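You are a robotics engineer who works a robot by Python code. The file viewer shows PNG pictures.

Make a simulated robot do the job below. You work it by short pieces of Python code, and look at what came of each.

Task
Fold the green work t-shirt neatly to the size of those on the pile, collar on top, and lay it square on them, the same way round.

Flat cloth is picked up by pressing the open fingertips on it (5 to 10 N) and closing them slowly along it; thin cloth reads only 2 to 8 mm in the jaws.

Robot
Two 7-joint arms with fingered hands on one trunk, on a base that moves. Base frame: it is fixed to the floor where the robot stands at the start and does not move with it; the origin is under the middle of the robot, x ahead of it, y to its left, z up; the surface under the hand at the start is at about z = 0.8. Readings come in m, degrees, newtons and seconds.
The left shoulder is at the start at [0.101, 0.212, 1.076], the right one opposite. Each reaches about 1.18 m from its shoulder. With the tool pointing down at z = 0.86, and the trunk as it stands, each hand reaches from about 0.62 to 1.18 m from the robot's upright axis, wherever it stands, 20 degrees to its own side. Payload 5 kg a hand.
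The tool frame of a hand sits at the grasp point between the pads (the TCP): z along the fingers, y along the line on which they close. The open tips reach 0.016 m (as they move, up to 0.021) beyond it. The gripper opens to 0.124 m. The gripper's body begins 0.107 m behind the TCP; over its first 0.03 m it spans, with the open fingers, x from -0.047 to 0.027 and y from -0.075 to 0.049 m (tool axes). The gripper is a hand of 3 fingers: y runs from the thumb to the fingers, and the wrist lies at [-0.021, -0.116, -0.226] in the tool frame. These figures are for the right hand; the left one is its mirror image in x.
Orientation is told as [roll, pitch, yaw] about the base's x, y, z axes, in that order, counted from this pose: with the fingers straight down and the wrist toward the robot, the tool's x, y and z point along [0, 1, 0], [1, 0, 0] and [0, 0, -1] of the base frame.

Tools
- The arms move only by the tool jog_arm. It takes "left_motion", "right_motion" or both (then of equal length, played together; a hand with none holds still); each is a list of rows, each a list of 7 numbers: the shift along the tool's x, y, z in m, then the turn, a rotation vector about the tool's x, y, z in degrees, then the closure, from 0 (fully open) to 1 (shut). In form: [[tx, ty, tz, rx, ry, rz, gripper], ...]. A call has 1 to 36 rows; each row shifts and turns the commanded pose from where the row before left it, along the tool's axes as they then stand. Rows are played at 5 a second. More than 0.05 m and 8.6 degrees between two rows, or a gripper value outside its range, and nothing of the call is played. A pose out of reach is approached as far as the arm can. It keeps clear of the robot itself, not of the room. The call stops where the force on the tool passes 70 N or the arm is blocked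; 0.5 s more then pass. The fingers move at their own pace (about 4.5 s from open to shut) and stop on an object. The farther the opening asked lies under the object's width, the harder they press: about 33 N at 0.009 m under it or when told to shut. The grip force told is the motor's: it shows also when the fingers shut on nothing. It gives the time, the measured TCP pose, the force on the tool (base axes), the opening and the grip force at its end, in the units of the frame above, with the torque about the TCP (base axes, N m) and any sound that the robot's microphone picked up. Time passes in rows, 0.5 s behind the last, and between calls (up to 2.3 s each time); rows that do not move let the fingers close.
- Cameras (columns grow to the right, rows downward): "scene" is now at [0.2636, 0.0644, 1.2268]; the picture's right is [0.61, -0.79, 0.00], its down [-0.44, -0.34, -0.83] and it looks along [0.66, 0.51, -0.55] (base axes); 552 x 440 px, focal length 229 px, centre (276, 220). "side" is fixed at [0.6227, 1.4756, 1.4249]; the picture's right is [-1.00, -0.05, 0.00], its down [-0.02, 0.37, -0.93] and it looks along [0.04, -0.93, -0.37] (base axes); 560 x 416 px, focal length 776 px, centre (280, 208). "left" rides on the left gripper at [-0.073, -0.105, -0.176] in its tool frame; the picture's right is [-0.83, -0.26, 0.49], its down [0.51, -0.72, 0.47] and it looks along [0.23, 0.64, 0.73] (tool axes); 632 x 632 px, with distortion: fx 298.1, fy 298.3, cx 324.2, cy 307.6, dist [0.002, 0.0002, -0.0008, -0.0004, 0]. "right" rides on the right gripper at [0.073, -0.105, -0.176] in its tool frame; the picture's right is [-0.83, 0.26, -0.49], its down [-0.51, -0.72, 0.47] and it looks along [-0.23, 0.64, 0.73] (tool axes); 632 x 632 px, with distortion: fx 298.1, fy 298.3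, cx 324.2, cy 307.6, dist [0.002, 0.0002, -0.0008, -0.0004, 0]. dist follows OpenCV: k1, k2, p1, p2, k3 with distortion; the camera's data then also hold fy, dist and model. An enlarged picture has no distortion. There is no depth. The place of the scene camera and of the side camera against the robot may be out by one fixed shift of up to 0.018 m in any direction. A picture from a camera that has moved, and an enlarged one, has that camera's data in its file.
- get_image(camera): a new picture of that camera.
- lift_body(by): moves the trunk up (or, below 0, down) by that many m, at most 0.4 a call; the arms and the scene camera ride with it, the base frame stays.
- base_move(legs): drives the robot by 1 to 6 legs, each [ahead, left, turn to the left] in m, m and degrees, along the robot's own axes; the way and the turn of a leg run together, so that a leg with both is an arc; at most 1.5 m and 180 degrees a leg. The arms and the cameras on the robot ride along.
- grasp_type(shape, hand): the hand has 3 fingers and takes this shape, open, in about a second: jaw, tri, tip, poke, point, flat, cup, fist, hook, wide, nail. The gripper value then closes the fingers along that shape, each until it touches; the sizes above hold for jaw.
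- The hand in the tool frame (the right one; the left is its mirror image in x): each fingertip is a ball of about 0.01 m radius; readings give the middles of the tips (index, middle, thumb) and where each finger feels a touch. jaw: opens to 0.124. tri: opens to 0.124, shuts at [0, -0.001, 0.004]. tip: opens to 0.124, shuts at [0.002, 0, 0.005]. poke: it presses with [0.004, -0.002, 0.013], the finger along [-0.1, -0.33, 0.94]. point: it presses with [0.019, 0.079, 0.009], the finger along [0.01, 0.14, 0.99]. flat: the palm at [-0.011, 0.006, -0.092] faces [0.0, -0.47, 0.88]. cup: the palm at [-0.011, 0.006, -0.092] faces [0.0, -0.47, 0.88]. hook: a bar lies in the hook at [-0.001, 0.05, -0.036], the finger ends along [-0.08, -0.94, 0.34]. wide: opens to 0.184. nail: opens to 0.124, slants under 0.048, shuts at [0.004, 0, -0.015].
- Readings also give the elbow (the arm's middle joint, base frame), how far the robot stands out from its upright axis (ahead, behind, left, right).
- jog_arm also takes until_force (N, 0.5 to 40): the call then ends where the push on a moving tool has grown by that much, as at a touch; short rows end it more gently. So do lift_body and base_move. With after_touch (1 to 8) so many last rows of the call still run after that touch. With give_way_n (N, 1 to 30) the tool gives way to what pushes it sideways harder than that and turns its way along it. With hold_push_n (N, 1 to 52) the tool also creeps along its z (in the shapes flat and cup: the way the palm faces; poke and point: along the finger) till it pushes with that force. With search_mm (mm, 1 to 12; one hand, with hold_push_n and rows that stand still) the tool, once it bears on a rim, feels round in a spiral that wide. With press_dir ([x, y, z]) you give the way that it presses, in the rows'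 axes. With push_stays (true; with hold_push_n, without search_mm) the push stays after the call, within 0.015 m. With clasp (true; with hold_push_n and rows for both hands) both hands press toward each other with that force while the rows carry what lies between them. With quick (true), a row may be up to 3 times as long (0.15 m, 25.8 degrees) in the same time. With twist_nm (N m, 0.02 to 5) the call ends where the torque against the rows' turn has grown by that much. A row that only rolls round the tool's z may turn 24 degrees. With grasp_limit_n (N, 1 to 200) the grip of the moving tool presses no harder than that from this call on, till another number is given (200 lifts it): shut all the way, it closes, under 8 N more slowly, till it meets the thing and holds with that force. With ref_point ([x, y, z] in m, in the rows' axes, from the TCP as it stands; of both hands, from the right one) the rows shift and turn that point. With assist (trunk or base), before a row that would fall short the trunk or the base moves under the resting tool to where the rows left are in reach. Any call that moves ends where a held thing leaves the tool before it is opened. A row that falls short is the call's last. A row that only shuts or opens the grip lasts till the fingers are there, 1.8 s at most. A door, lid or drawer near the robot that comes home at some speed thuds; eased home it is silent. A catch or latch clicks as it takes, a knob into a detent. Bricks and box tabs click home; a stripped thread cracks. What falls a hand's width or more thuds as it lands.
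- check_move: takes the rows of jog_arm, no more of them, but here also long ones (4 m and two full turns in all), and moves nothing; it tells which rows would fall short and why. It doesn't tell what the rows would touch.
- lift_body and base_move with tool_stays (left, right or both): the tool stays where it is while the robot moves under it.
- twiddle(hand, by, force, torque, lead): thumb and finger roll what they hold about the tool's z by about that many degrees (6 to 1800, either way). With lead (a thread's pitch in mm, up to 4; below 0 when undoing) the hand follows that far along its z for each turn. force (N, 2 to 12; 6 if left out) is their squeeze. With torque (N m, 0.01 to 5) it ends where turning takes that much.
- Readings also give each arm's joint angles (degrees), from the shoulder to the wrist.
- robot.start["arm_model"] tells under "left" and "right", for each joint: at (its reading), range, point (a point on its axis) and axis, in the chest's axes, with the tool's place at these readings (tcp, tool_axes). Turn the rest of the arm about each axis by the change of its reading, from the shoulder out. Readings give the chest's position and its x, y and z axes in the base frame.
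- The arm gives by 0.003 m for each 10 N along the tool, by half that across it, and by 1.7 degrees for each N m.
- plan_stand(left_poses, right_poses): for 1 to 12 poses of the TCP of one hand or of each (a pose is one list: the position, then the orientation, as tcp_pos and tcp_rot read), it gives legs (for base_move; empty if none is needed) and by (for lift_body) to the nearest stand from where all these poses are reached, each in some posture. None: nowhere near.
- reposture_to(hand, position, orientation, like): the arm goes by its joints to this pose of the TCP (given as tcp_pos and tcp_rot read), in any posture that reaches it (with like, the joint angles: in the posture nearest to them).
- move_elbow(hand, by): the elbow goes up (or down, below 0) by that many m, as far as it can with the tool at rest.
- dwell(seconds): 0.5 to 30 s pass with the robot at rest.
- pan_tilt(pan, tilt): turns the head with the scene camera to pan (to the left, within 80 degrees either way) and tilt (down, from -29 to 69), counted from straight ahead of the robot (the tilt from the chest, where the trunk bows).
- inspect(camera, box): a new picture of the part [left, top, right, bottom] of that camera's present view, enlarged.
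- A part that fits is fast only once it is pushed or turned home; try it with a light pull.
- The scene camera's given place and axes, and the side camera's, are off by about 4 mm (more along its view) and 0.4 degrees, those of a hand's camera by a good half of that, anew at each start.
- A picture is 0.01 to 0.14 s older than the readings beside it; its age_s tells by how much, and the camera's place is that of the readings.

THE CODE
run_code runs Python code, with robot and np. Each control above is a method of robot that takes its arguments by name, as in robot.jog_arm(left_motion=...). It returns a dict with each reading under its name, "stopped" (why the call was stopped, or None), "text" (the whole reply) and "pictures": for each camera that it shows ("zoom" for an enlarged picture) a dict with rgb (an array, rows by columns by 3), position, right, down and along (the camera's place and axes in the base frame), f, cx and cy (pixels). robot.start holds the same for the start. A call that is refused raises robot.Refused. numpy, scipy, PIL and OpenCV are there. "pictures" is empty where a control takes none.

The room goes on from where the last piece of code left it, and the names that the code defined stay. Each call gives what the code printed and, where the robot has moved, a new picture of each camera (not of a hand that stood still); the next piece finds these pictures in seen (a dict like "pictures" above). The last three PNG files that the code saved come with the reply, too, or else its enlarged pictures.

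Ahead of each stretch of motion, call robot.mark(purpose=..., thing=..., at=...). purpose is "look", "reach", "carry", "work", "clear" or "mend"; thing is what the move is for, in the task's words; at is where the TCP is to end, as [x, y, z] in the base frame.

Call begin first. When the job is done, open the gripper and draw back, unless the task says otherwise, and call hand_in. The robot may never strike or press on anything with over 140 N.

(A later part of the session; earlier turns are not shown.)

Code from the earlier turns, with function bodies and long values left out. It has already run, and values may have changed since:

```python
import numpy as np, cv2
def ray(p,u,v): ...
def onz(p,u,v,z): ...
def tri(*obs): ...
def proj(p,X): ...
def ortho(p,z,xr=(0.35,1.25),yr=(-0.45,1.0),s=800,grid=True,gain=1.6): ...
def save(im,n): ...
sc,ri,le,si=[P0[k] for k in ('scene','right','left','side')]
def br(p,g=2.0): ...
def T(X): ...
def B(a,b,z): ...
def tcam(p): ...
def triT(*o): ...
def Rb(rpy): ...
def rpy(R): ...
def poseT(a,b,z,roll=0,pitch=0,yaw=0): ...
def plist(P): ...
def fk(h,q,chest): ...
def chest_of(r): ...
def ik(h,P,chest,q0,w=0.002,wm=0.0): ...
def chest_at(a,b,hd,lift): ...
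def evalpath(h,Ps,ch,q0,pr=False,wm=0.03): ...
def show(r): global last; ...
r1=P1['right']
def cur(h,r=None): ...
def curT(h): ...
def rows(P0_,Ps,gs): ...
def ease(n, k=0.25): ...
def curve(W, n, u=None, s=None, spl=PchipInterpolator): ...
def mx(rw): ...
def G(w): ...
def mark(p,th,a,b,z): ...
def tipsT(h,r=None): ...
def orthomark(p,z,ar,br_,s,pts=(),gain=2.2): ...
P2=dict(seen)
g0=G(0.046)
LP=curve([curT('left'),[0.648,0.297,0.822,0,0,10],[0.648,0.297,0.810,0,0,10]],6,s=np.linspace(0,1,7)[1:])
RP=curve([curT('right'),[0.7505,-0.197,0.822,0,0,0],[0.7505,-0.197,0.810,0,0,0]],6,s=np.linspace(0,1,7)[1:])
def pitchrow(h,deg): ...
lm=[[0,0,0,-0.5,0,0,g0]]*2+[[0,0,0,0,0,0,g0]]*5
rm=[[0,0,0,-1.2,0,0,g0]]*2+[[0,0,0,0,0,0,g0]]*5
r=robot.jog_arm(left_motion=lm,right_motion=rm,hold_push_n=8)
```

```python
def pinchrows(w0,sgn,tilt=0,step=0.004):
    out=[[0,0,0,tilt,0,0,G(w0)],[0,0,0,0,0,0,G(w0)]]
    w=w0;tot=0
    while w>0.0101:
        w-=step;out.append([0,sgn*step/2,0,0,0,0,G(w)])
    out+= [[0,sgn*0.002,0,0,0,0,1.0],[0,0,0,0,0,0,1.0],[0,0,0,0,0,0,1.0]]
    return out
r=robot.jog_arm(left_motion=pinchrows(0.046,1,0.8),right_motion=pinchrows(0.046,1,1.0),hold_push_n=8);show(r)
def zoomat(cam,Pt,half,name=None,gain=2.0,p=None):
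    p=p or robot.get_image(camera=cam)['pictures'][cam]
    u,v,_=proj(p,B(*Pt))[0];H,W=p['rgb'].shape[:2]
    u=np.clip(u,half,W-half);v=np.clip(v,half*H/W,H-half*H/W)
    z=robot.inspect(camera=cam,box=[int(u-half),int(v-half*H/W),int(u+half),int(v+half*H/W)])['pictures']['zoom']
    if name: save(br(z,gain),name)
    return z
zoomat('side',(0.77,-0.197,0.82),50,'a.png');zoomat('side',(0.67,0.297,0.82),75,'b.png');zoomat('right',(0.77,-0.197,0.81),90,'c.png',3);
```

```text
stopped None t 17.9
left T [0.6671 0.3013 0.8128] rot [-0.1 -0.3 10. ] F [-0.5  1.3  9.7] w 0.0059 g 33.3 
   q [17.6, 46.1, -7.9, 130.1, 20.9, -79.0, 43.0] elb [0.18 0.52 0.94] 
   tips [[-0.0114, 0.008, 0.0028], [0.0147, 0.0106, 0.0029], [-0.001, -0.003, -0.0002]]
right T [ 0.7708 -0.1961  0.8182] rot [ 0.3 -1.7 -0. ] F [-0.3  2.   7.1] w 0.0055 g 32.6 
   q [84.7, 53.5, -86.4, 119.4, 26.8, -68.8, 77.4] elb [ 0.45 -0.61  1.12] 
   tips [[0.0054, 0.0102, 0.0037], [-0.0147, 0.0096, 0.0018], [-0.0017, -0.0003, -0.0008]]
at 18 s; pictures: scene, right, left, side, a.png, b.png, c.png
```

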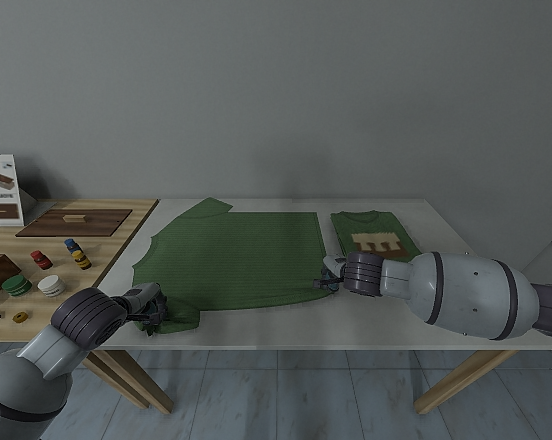

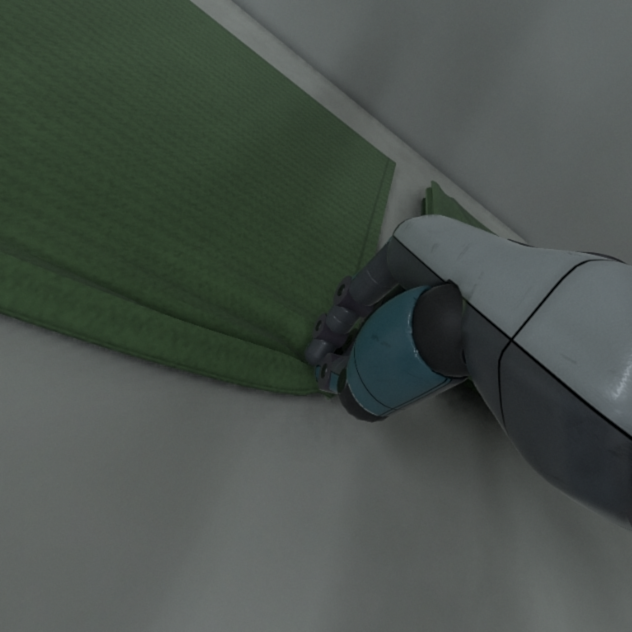

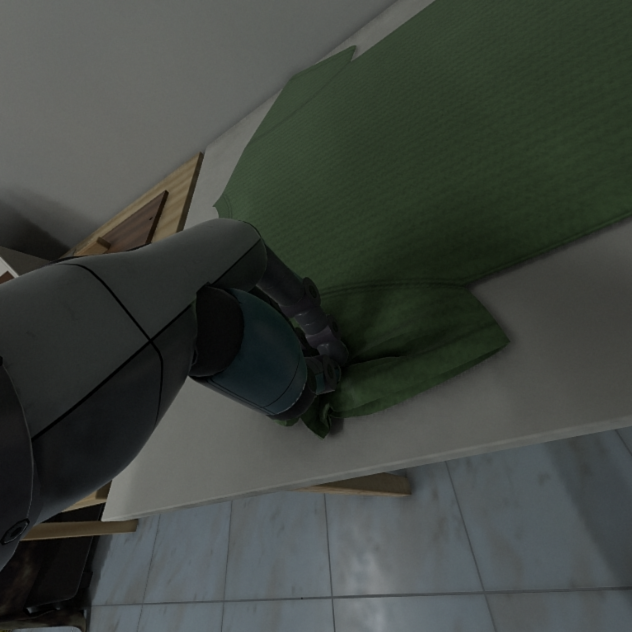

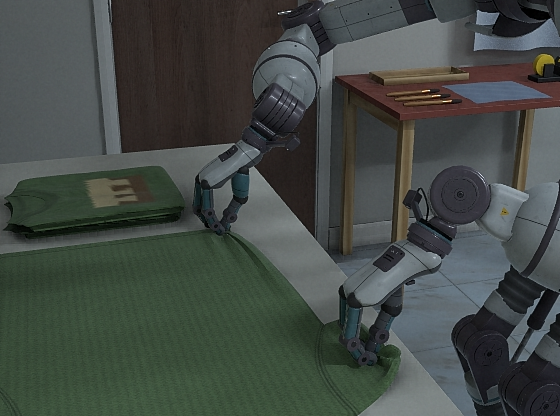

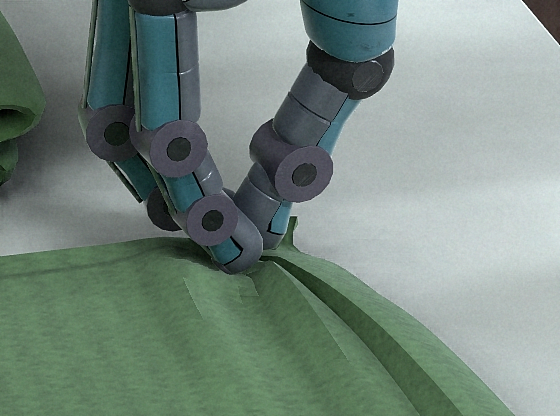

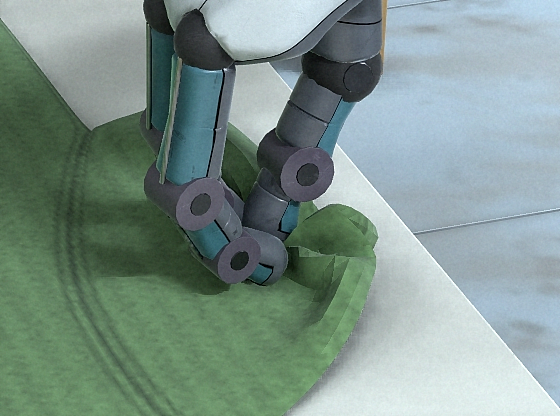

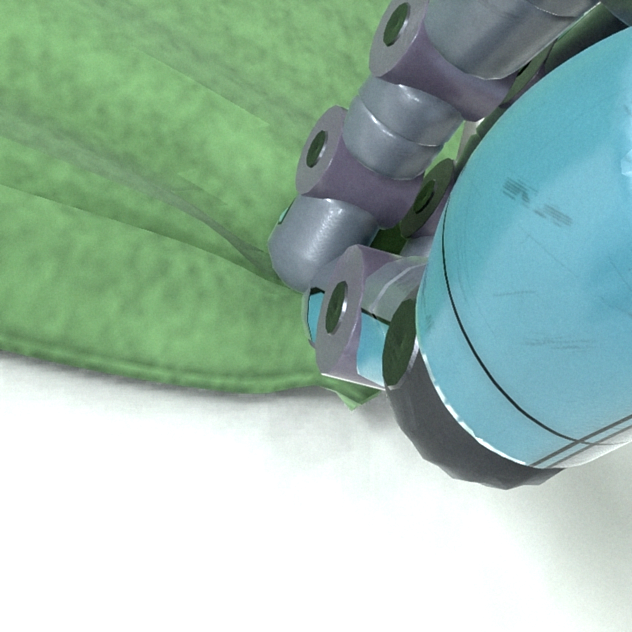

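```python
mark('work','green work t-shirt: fold the near side in',0.96,0.3,0.84)
n=10
LP=curve([curT('left'),[0.70,0.301,0.875,0,3,8],[0.765,0.301,0.925,0,8,4],[0.83,0.301,0.94,0,14,0]],n)
RP=curve([curT('right'),[0.783,-0.197,0.842,0,5,0],[0.805,-0.198,0.858,0,12,0],[0.83,-0.199,0.863,0,20,0]],n)
lm=rows(cur('left'),LP,1);rm=rows(cur('right'),RP,1);print(mx(lm),mx(rm))
r=robot.jog_arm(left_motion=lm,right_motion=rm);show(r)
zoomat('side',(0.82,-0.15,0.83),75,'a.png');zoomat('scene',(0.85,0.1,0.82),110,'b.png');
```

```text
(np.float64(0.031), np.float64(2.9)) (np.float64(0.011), np.float64(3.1))
stopped stopped in row 8 (right hand): the held thing left the tool; the commanded pose is now the measured one t 20.5
left T [0.7962 0.2997 0.9307] rot [-0.  11.1  2.3] F [-0.1  0.3 -0.6] w 0.0 g 32.8 
   q [51.5, 43.2, -16.6, 112.5, 40.9, -97.5, 29.4] elb [0.38 0.5  0.97] 
   tips [[-0.0084, 0.0093, 0.0051], [0.0169, 0.0044, 0.0013], [0.0016, 0.0057, -0.0029]]
right T [ 0.8166 -0.1989  0.8573] rot [-0.2 16.1  0.1] F [0.  0.1 0.3] w 0.0 g 16.1 
   q [93.4, 47.5, -83.6, 105.5, 55.9, -74.5, 60.7] elb [ 0.5  -0.57  1.15] 
   tips [[0.0093, 0.0068, 0.005], [-0.0145, 0.0055, 0.0038], [-0.0007, -0.0044, 0.0027]]
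at 22 s; pictures: scene, right, left, side, a.png, b.png
```

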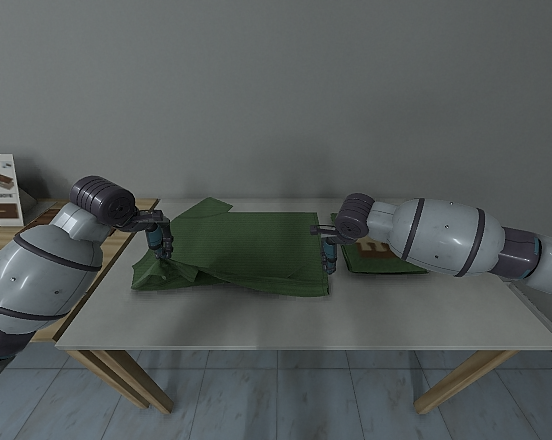

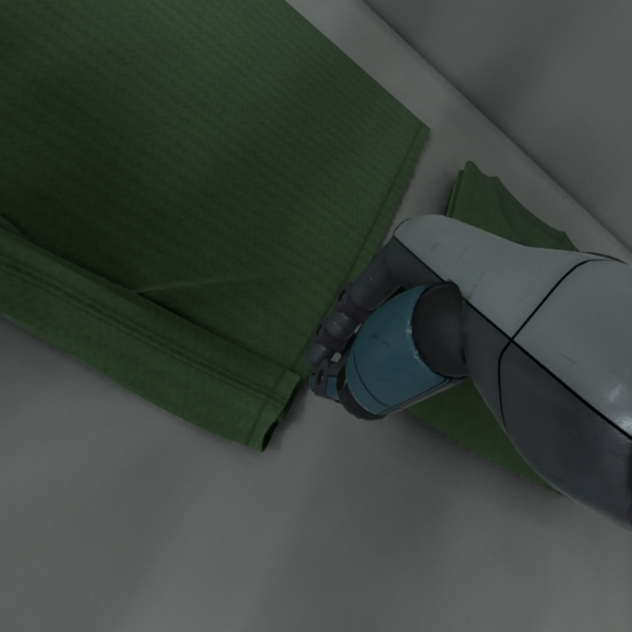

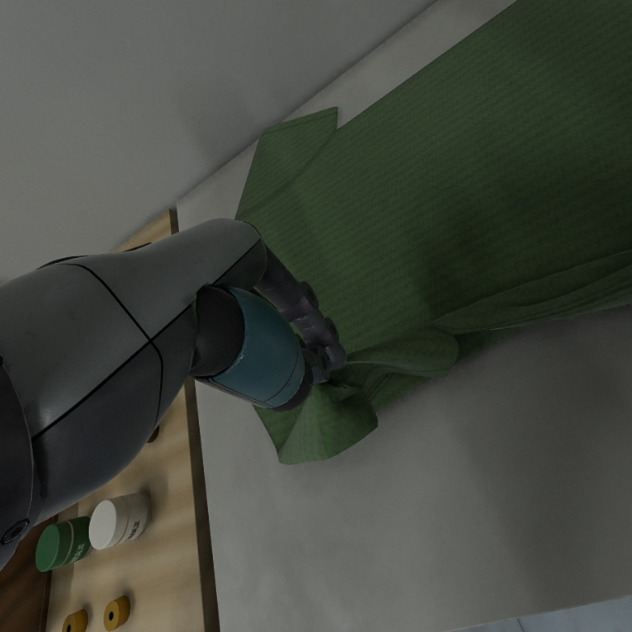

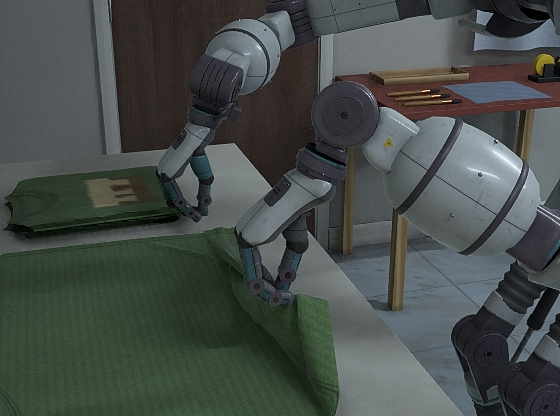

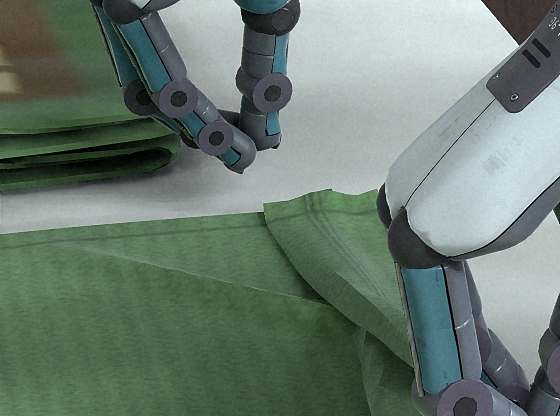

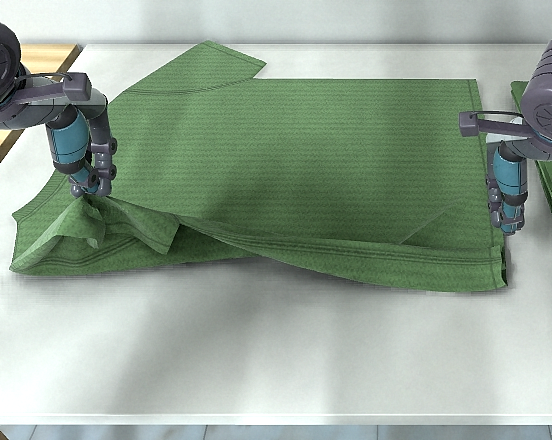

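```python
P3=dict(seen)
zs=zoomat('scene',(0.9,0.12,0.8),125)
save(orthomark(zs,0.805,(0.65,1.4),(-0.3,0.6),1100,gain=1.8),'a.png')
zr=zoomat('right',(0.8,-0.19,0.81),100,'b.png',3)
save(orthomark(P3['right'],0.808,(0.68,1.0),(-0.3,0.1),2000,tipsT('right'),gain=3),'c.png')
print(r['text'])
```

```text
time: 20.5
left_tcp_pos: [0.6486, 0.5506, 0.9307]
left_tcp_rot: [0.0, 11.1, 22.0]
left_wrist_force: [-0.2, 0.2, -0.6]
left_wrist_torque: [-0.06, -0.09, -0.06]
left_gripper_width: 0.0
left_grasp_force: 32.8
left_shape: jaw
left_fingertips: [[-0.0084, 0.0093, 0.0051], [0.0169, 0.0044, 0.0013], [0.0016, 0.0057, -0.0029]]
left_joint angles: [51.5, 43.2, -16.6, 112.5, 40.9, -97.5, 29.4]
left_elbow: [0.1849, 0.5979, 0.9729]
right_tcp_pos: [0.8359, 0.088, 0.8573]
right_tcp_rot: [-0.2, 16.1, 19.8]
right_wrist_force: [0.0, 0.1, 0.3]
right_wrist_torque: [-0.02, 0.0, 0.0]
right_gripper_width: 0.0
right_grasp_force: 16.1
right_shape: jaw
right_fingertips: [[0.0093, 0.0068, 0.005], [-0.0145, 0.0055, 0.0038], [-0.0007, -0.0044, 0.0027]]
right_joint angles: [93.4, 47.5, -83.6, 105.5, 55.9, -74.5, 60.7]
right_elbow: [0.6681, -0.3679, 1.153]
left joints allow a turn about the tool's z of: [210.0, -130.0]
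right joints allow a turn about the tool's z of: [130.0, -210.0]
trunk travel left (down, up): [-0.465, 0.099]
robot x, y, heading: [0.1195, 0.0119, 19.3]
stands out: [0.78, 0.26, 0.63, 0.62]
chest position: [0.1604, 0.0255, 1.2814]
chest axes: [[0.861, 0.3036, -0.4082], [-0.3326, 0.9431, -0.0001], [0.3849, 0.1358, 0.9129]]
head pan, tilt: [0.1, 37.9]
stopped in row 8 (right hand): the held thing left the tool; the commanded pose is now the measured one
at 22 s; pictures: a.png, b.png, c.png
```

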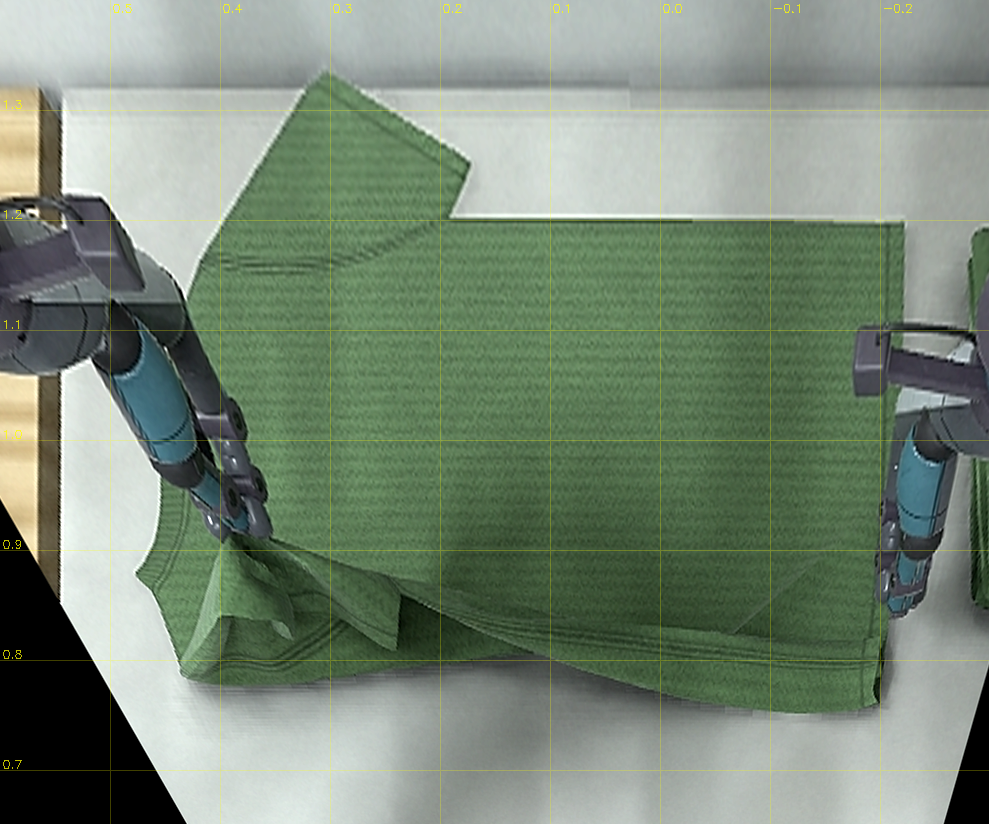

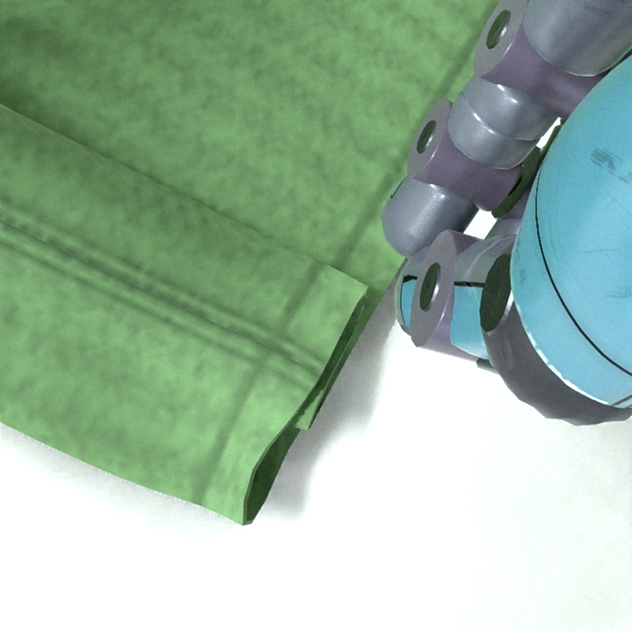

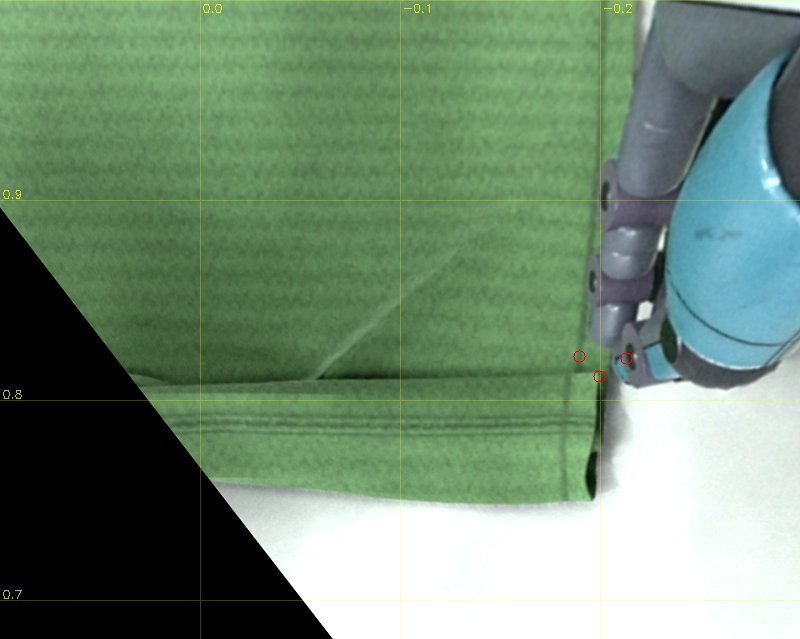

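```python
zoomat('left',(0.79,0.3,0.89),110,'a.png',3);zoomat('scene',(0.79,0.3,0.87),46,'b.png',2.3);zoomat('side',(0.8,0.33,0.87),90,'c.png',2.3)
zs2=zoomat('side',(0.79,-0.2,0.81),46)
print(triT((zr,367,286),(P3['side'],205.5+0,232.5)))
print(proj(P3['side'],B(0.813,-0.2,0.81)),proj(P3['side'],B(0.752,-0.198,0.81)))
```

```text
(array([ 0.8149, -0.1994,  0.8076]), [0.0013, 0.0013])
[[206.98258487 231.36722708   1.52680178]] [[237.35734749 228.14573592   1.54153115]]
at 22 s; pictures: a.png, b.png, c.png
```

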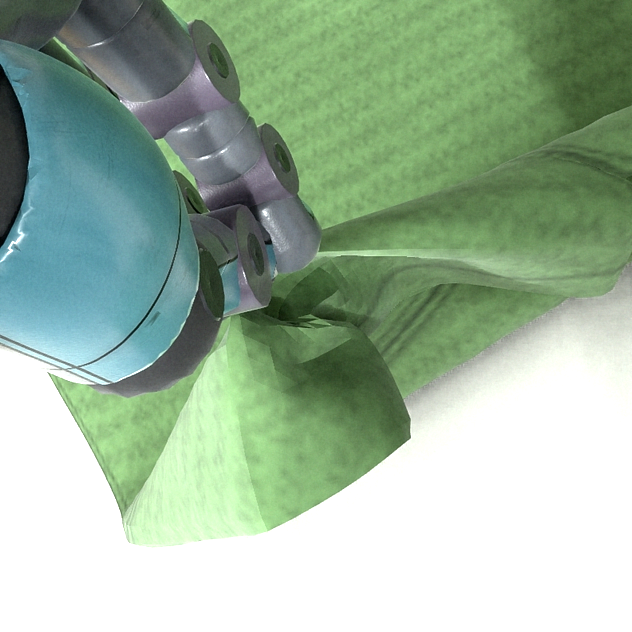

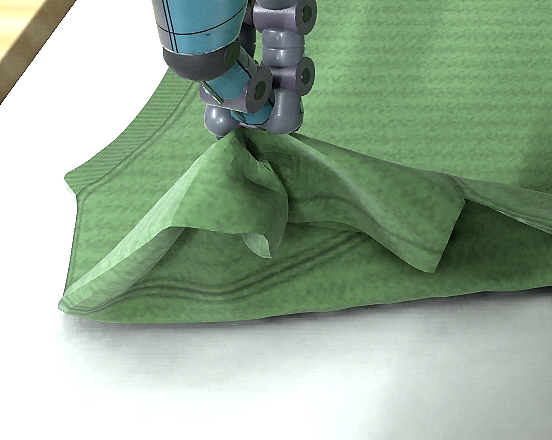

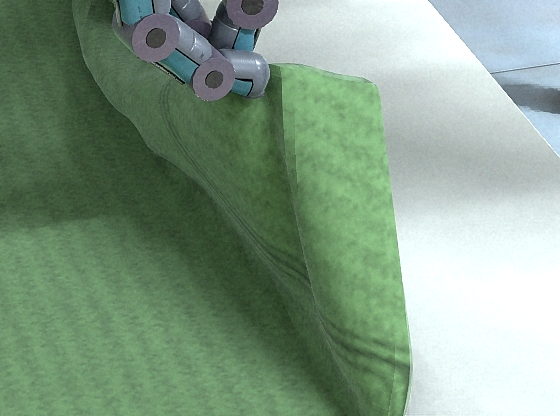

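```python
mark('mend','green work t-shirt: grip the hem corner again',0.786,-0.165,0.82)
n=7
RP=curve([curT('right'),[0.79,-0.17,0.846,0,3,0],[0.785,-0.165,0.832,0,-1,0]],n)
g1=G(0.028)
r=robot.jog_arm(right_motion=rows(cur('right'),RP,np.minimum(1,np.arange(1,n+1)/5)*(g1-1)+1));show(r)
p=r['pictures']['right']
save(orthomark(p,0.808,(0.68,0.95),(-0.3,0.0),2400,tipsT('right'),gain=3),'c.png')
zoomat('right',(0.785,-0.165,0.81),90,'b.png',3,p=p);
```

```text
stopped None t 23.5
left T [0.7968 0.2996 0.9297] rot [-0.  11.1  2.3] F [-0.  -0.1 -0.2] w 0.0 g 33.2 
   q [51.4, 43.2, -16.6, 112.5, 40.9, -97.4, 29.4] elb [0.37 0.5  0.97] 
   tips [[-0.0094, 0.0077, 0.0037], [0.0165, 0.0044, 0.0022], [0.0009, 0.0072, -0.0025]]
right T [ 0.7861 -0.1653  0.8315] rot [-0.1 -0.8 -0.1] F [-0.5 -0.4  0.2] w 0.0289 g 0.1 
   q [87.1, 49.2, -86.5, 117.7, 29.4, -72.0, 77.4] elb [ 0.48 -0.58  1.12] 
   tips [[0.009, 0.0241, 0.0053], [-0.0156, 0.0247, 0.0038], [0.0003, -0.025, 0.0026]]
Traceback (most recent call last):
  File "code21", line 7, in <module>
    p=r['pictures']['right']
      ~~~~~~~~~~~~~^^^^^^^^^
KeyError: 'right'
at 24 s; pictures: scene, right, side
```

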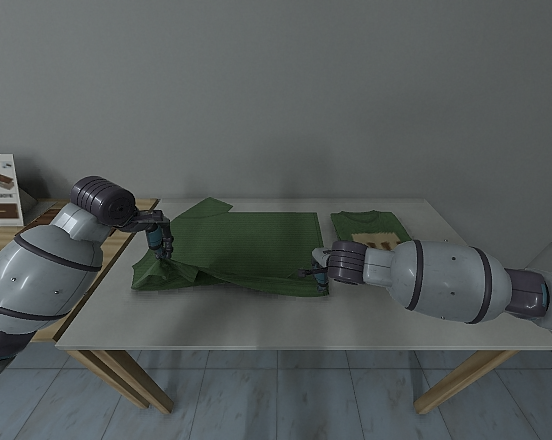

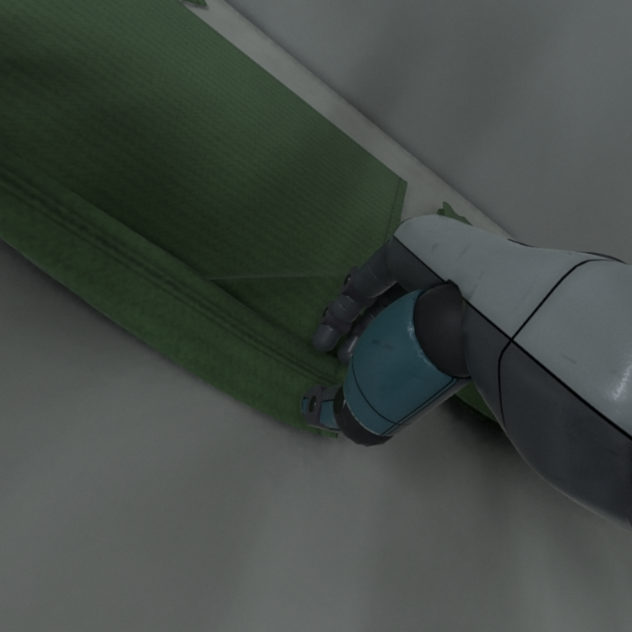

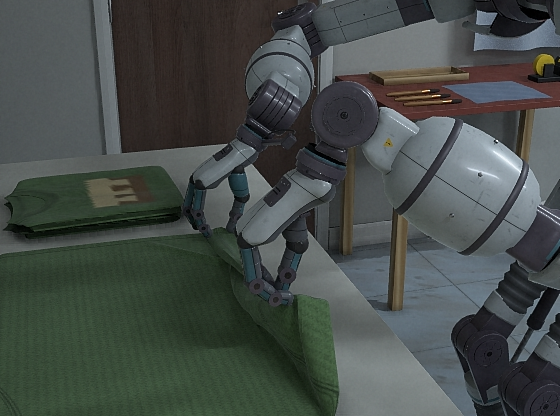

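```python
p=seen['right']
save(orthomark(p,0.808,(0.68,0.95),(-0.3,0.0),2400,tipsT('right'),gain=3),'c.png')
zoomat('right',(0.785,-0.165,0.81),90,'b.png',3,p=p);zoomat('side',(0.785,-0.165,0.81),46,'a.png',2.3);
```

```text
at 24 s; pictures: c.png, b.png, a.png
```

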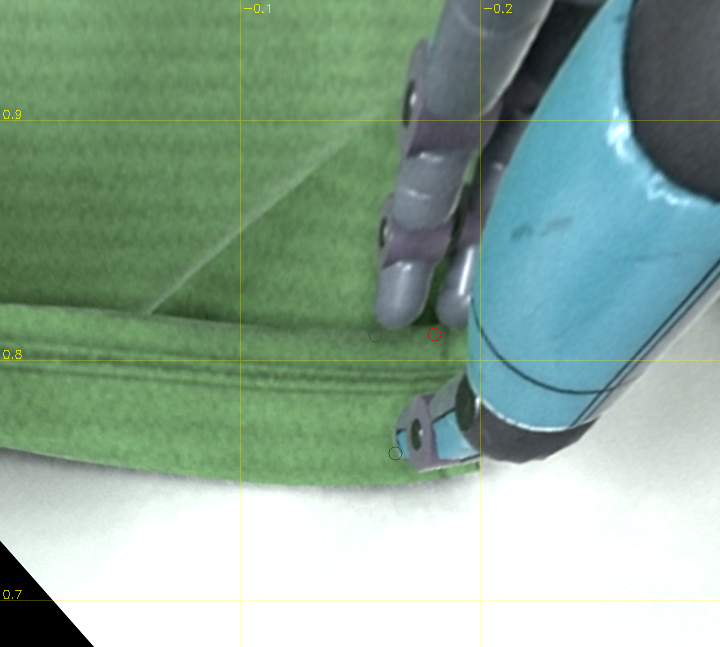

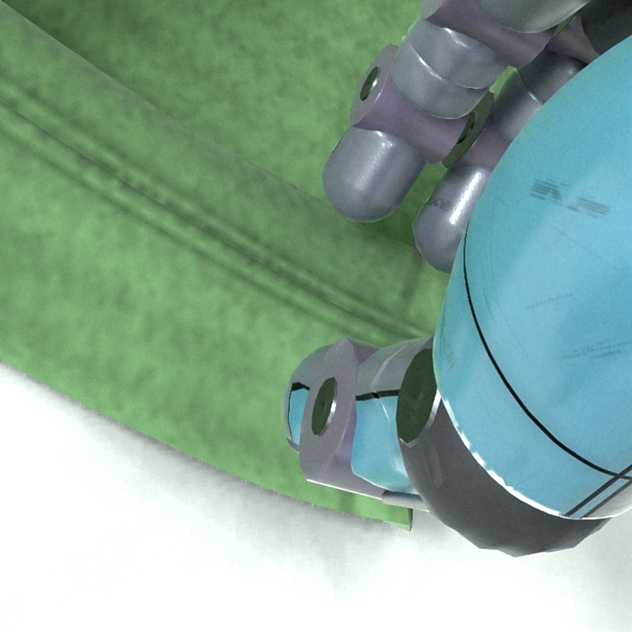

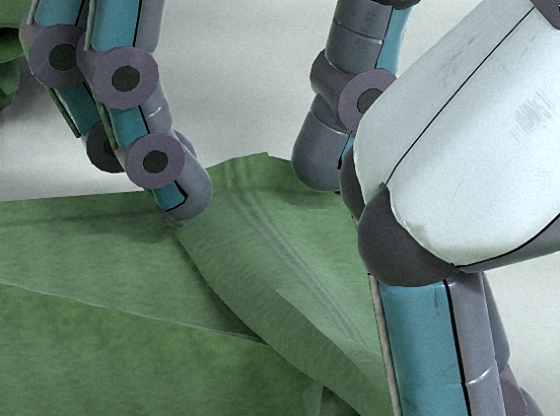

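```python
rm=[[0,0,0.003,0,0,0,g1]]*3+[[0,0,0,0,0,0,g1]]*2+pinchrows(0.028,1,0)
r=robot.jog_arm(right_motion=rm,hold_push_n=5);show(r)
zoomat('right',(0.8,-0.165,0.81),90,'b.png',3);zoomat('side',(0.795,-0.165,0.81),46,'a.png',2.3);zoomat('scene',(0.8,-0.12,0.81),46,'c.png',2.3);
```

```text
stopped None t 27.6
left T [0.7967 0.2992 0.93  ] rot [ 0.  11.   2.3] F [-0.2  0.1 -0.5] w 0.0 g 32.6 
   q [51.4, 43.2, -16.6, 112.5, 40.9, -97.4, 29.4] elb [0.38 0.5  0.97] 
   tips [[-0.0094, 0.0077, 0.0037], [0.0165, 0.0044, 0.0022], [0.0009, 0.0072, -0.0025]]
right T [ 0.7992 -0.1658  0.8195] rot [-0.  -1.  -0.1] F [ 0.1 -1.5  6.2] w 0.0043 g 33.2 
   q [86.2, 48.3, -86.1, 115.1, 28.8, -70.5, 76.5] elb [ 0.48 -0.58  1.11] 
   tips [[0.0186, 0.0063, 0.0032], [-0.0158, 0.0086, 0.002], [0.0013, -0.0046, 0.0001]]
at 29 s; pictures: scene, right, side, b.png, a.png, c.png
```

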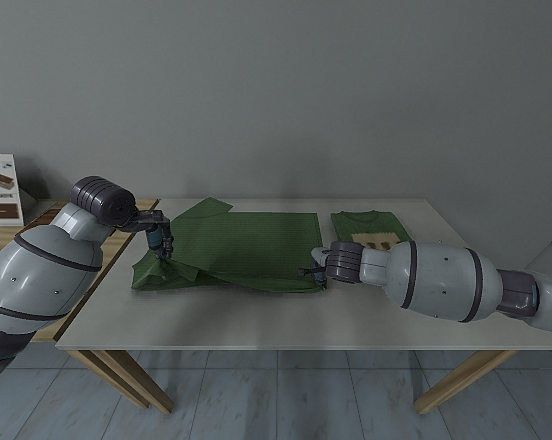

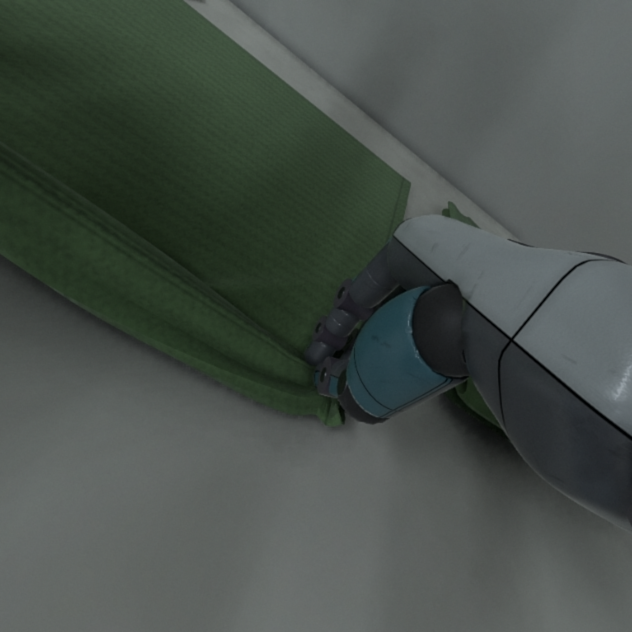

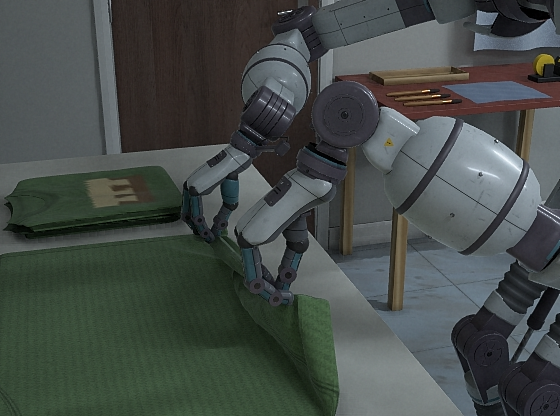

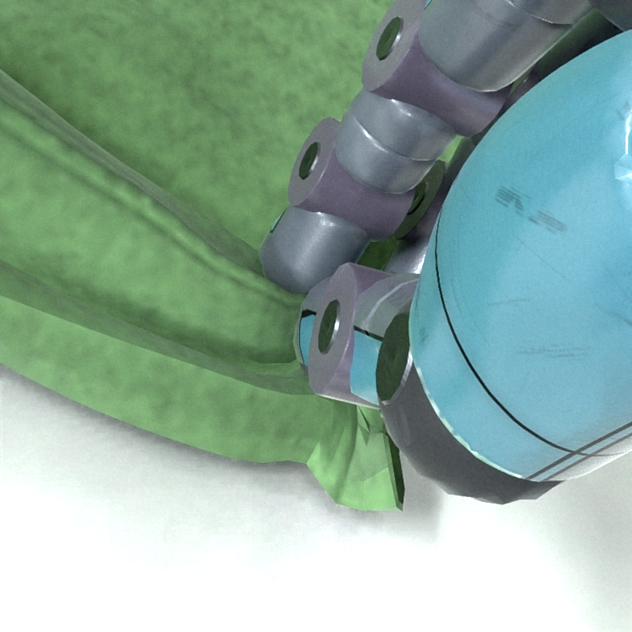

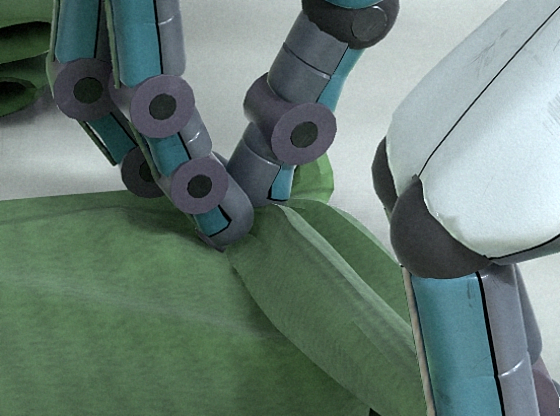

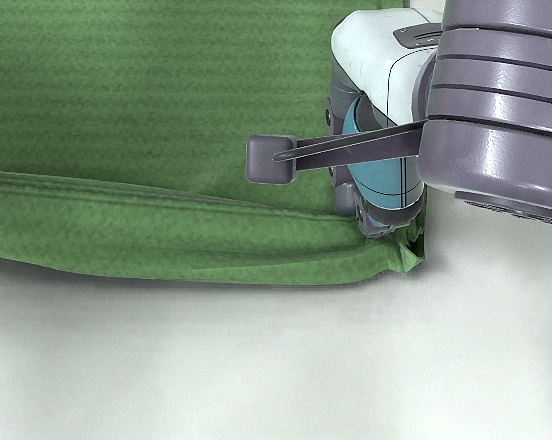

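```python
mark('work','green work t-shirt: fold the near side in',0.96,0.29,0.84)
n=7
LP=curve([curT('left'),[0.85,0.287,0.928,0,15,0]],n)
RP=curve([curT('right'),[0.812,-0.165,0.843,0,4,0],[0.845,-0.165,0.862,0,14,0]],n)
lm=rows(cur('left'),LP,1);rm=rows(cur('right'),RP,1);print(mx(lm),mx(rm))
r=robot.jog_arm(left_motion=lm,right_motion=rm);show(r)
zoomat('right',(0.83,-0.165,0.83),110,'a.png',3);zoomat('scene',(0.85,0.1,0.82),110,'b.png');
```

```text
(np.float64(0.01), np.float64(0.9)) (np.float64(0.012), np.float64(3.0))
stopped None t 31.2
left T [0.8505 0.287  0.9283] rot [ 0.1 14.8  0.1] F [-0.3  0.3 -0.3] w 0.0 g 33.0 
   q [59.9, 38.8, -21.4, 101.8, 41.1, -98.8, 24.6] elb [0.43 0.47 0.98] 
   tips [[-0.0094, 0.0077, 0.0037], [0.0165, 0.0044, 0.0022], [0.0009, 0.0072, -0.0025]]
right T [ 0.8438 -0.1639  0.8603] rot [-0.  13.9  0.2] F [-0.3 -0.1 -0.1] w 0.0016 g 32.7 
   q [93.7, 43.0, -83.1, 102.5, 53.6, -74.6, 62.1] elb [ 0.53 -0.54  1.15] 
   tips [[0.0092, 0.0077, 0.0036], [-0.0158, 0.0091, 0.0031], [-0.0021, -0.0037, 0.0002]]
at 31 s; pictures: scene, right, left, side, a.png, b.png
```

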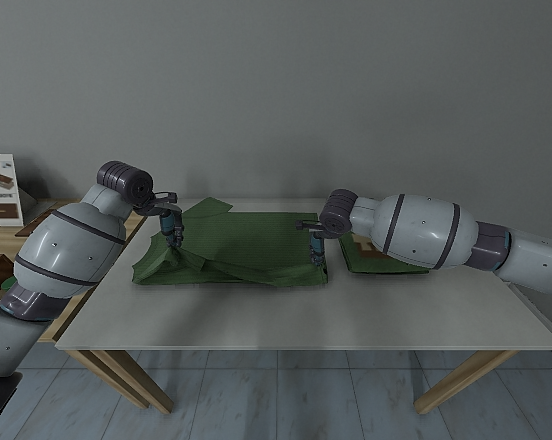

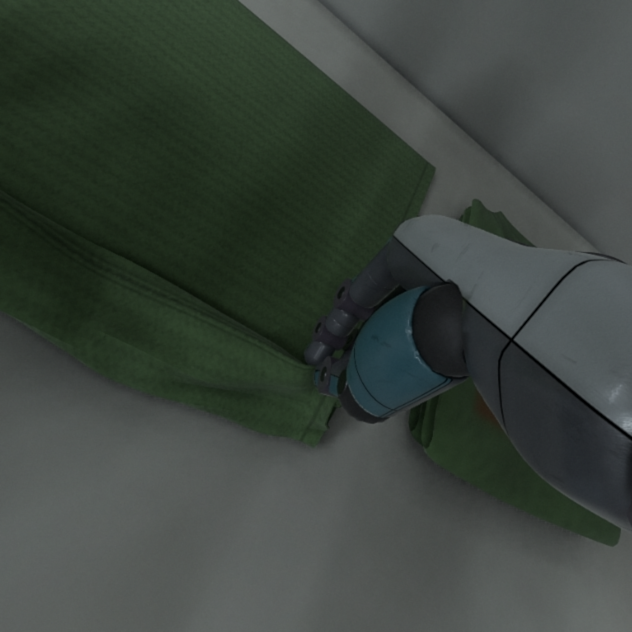

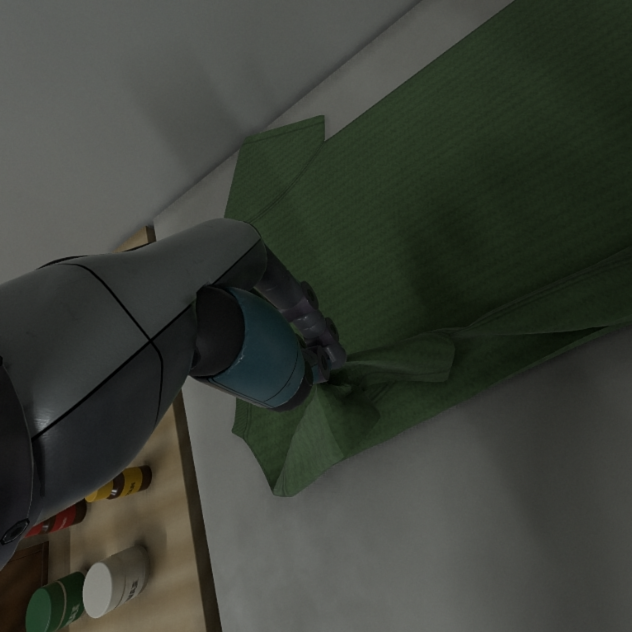

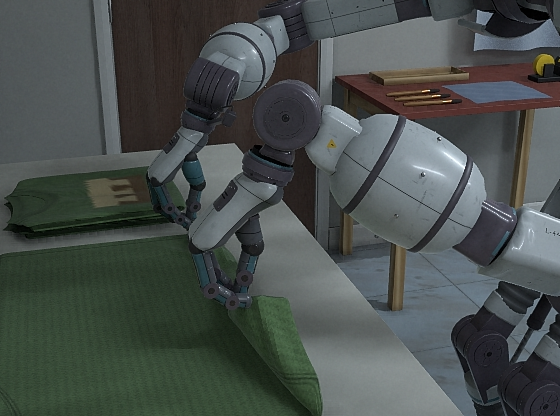

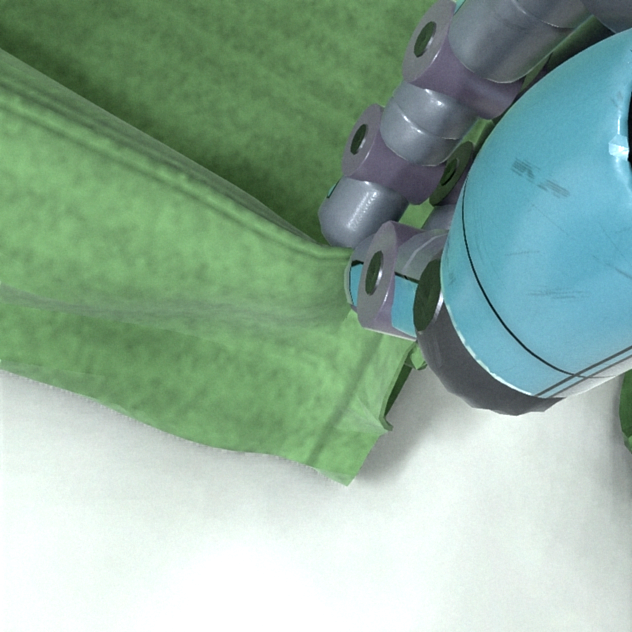

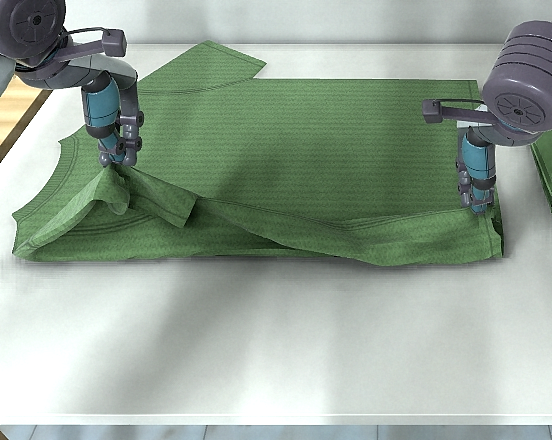

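```python
n=9
LP=curve([curT('left'),[0.905,0.29,0.89,0,22,-2],[0.945,0.294,0.835,0,30,-5]],n)
RP=curve([curT('right'),[0.878,-0.168,0.853,0,24,0],[0.90,-0.172,0.833,0,33,0]],n)
lm=rows(cur('left'),LP,1);rm=rows(cur('right'),RP,1);print(mx(lm),mx(rm))
r=robot.jog_arm(left_motion=lm,right_motion=rm);show(r)
zs=zoomat('scene',(0.92,0.12,0.8),120)
save(orthomark(zs,0.805,(0.7,1.4),(-0.3,0.6),1200,gain=1.9),'a.png')
zoomat('left',(0.92,0.3,0.82),130,'b.png',3);zoomat('right',(0.88,-0.165,0.82),110,'c.png',3);
```

```text
(np.float64(0.02), np.float64(2.5)) (np.float64(0.01), np.float64(2.9))
stopped None t 33.6
left T [0.9435 0.2937 0.8343] rot [-0.  30.2 -5.2] F [-0.2  0.6  0.1] w 0.0 g 32.7 
   q [73.6, 28.2, -30.7, 65.8, 41.0, -96.0, 7.7] elb [0.53 0.39 1.02] 
   tips [[-0.0094, 0.0077, 0.0037], [0.0165, 0.0044, 0.0022], [0.0009, 0.0072, -0.0025]]
right T [ 0.8994 -0.1723  0.8325] rot [ 0.2 33.3  0. ] F [ 0.7 -0.5  1.1] w 0.0016 g 32.8 
   q [95.4, 31.8, -82.1, 75.1, 72.7, -81.0, 43.2] elb [ 0.58 -0.47  1.14] 
   tips [[0.0092, 0.0077, 0.0036], [-0.0158, 0.0091, 0.0031], [-0.0022, -0.0034, 0.0003]]
at 34 s; pictures: scene, right, left, side, a.png, b.png, c.png
```

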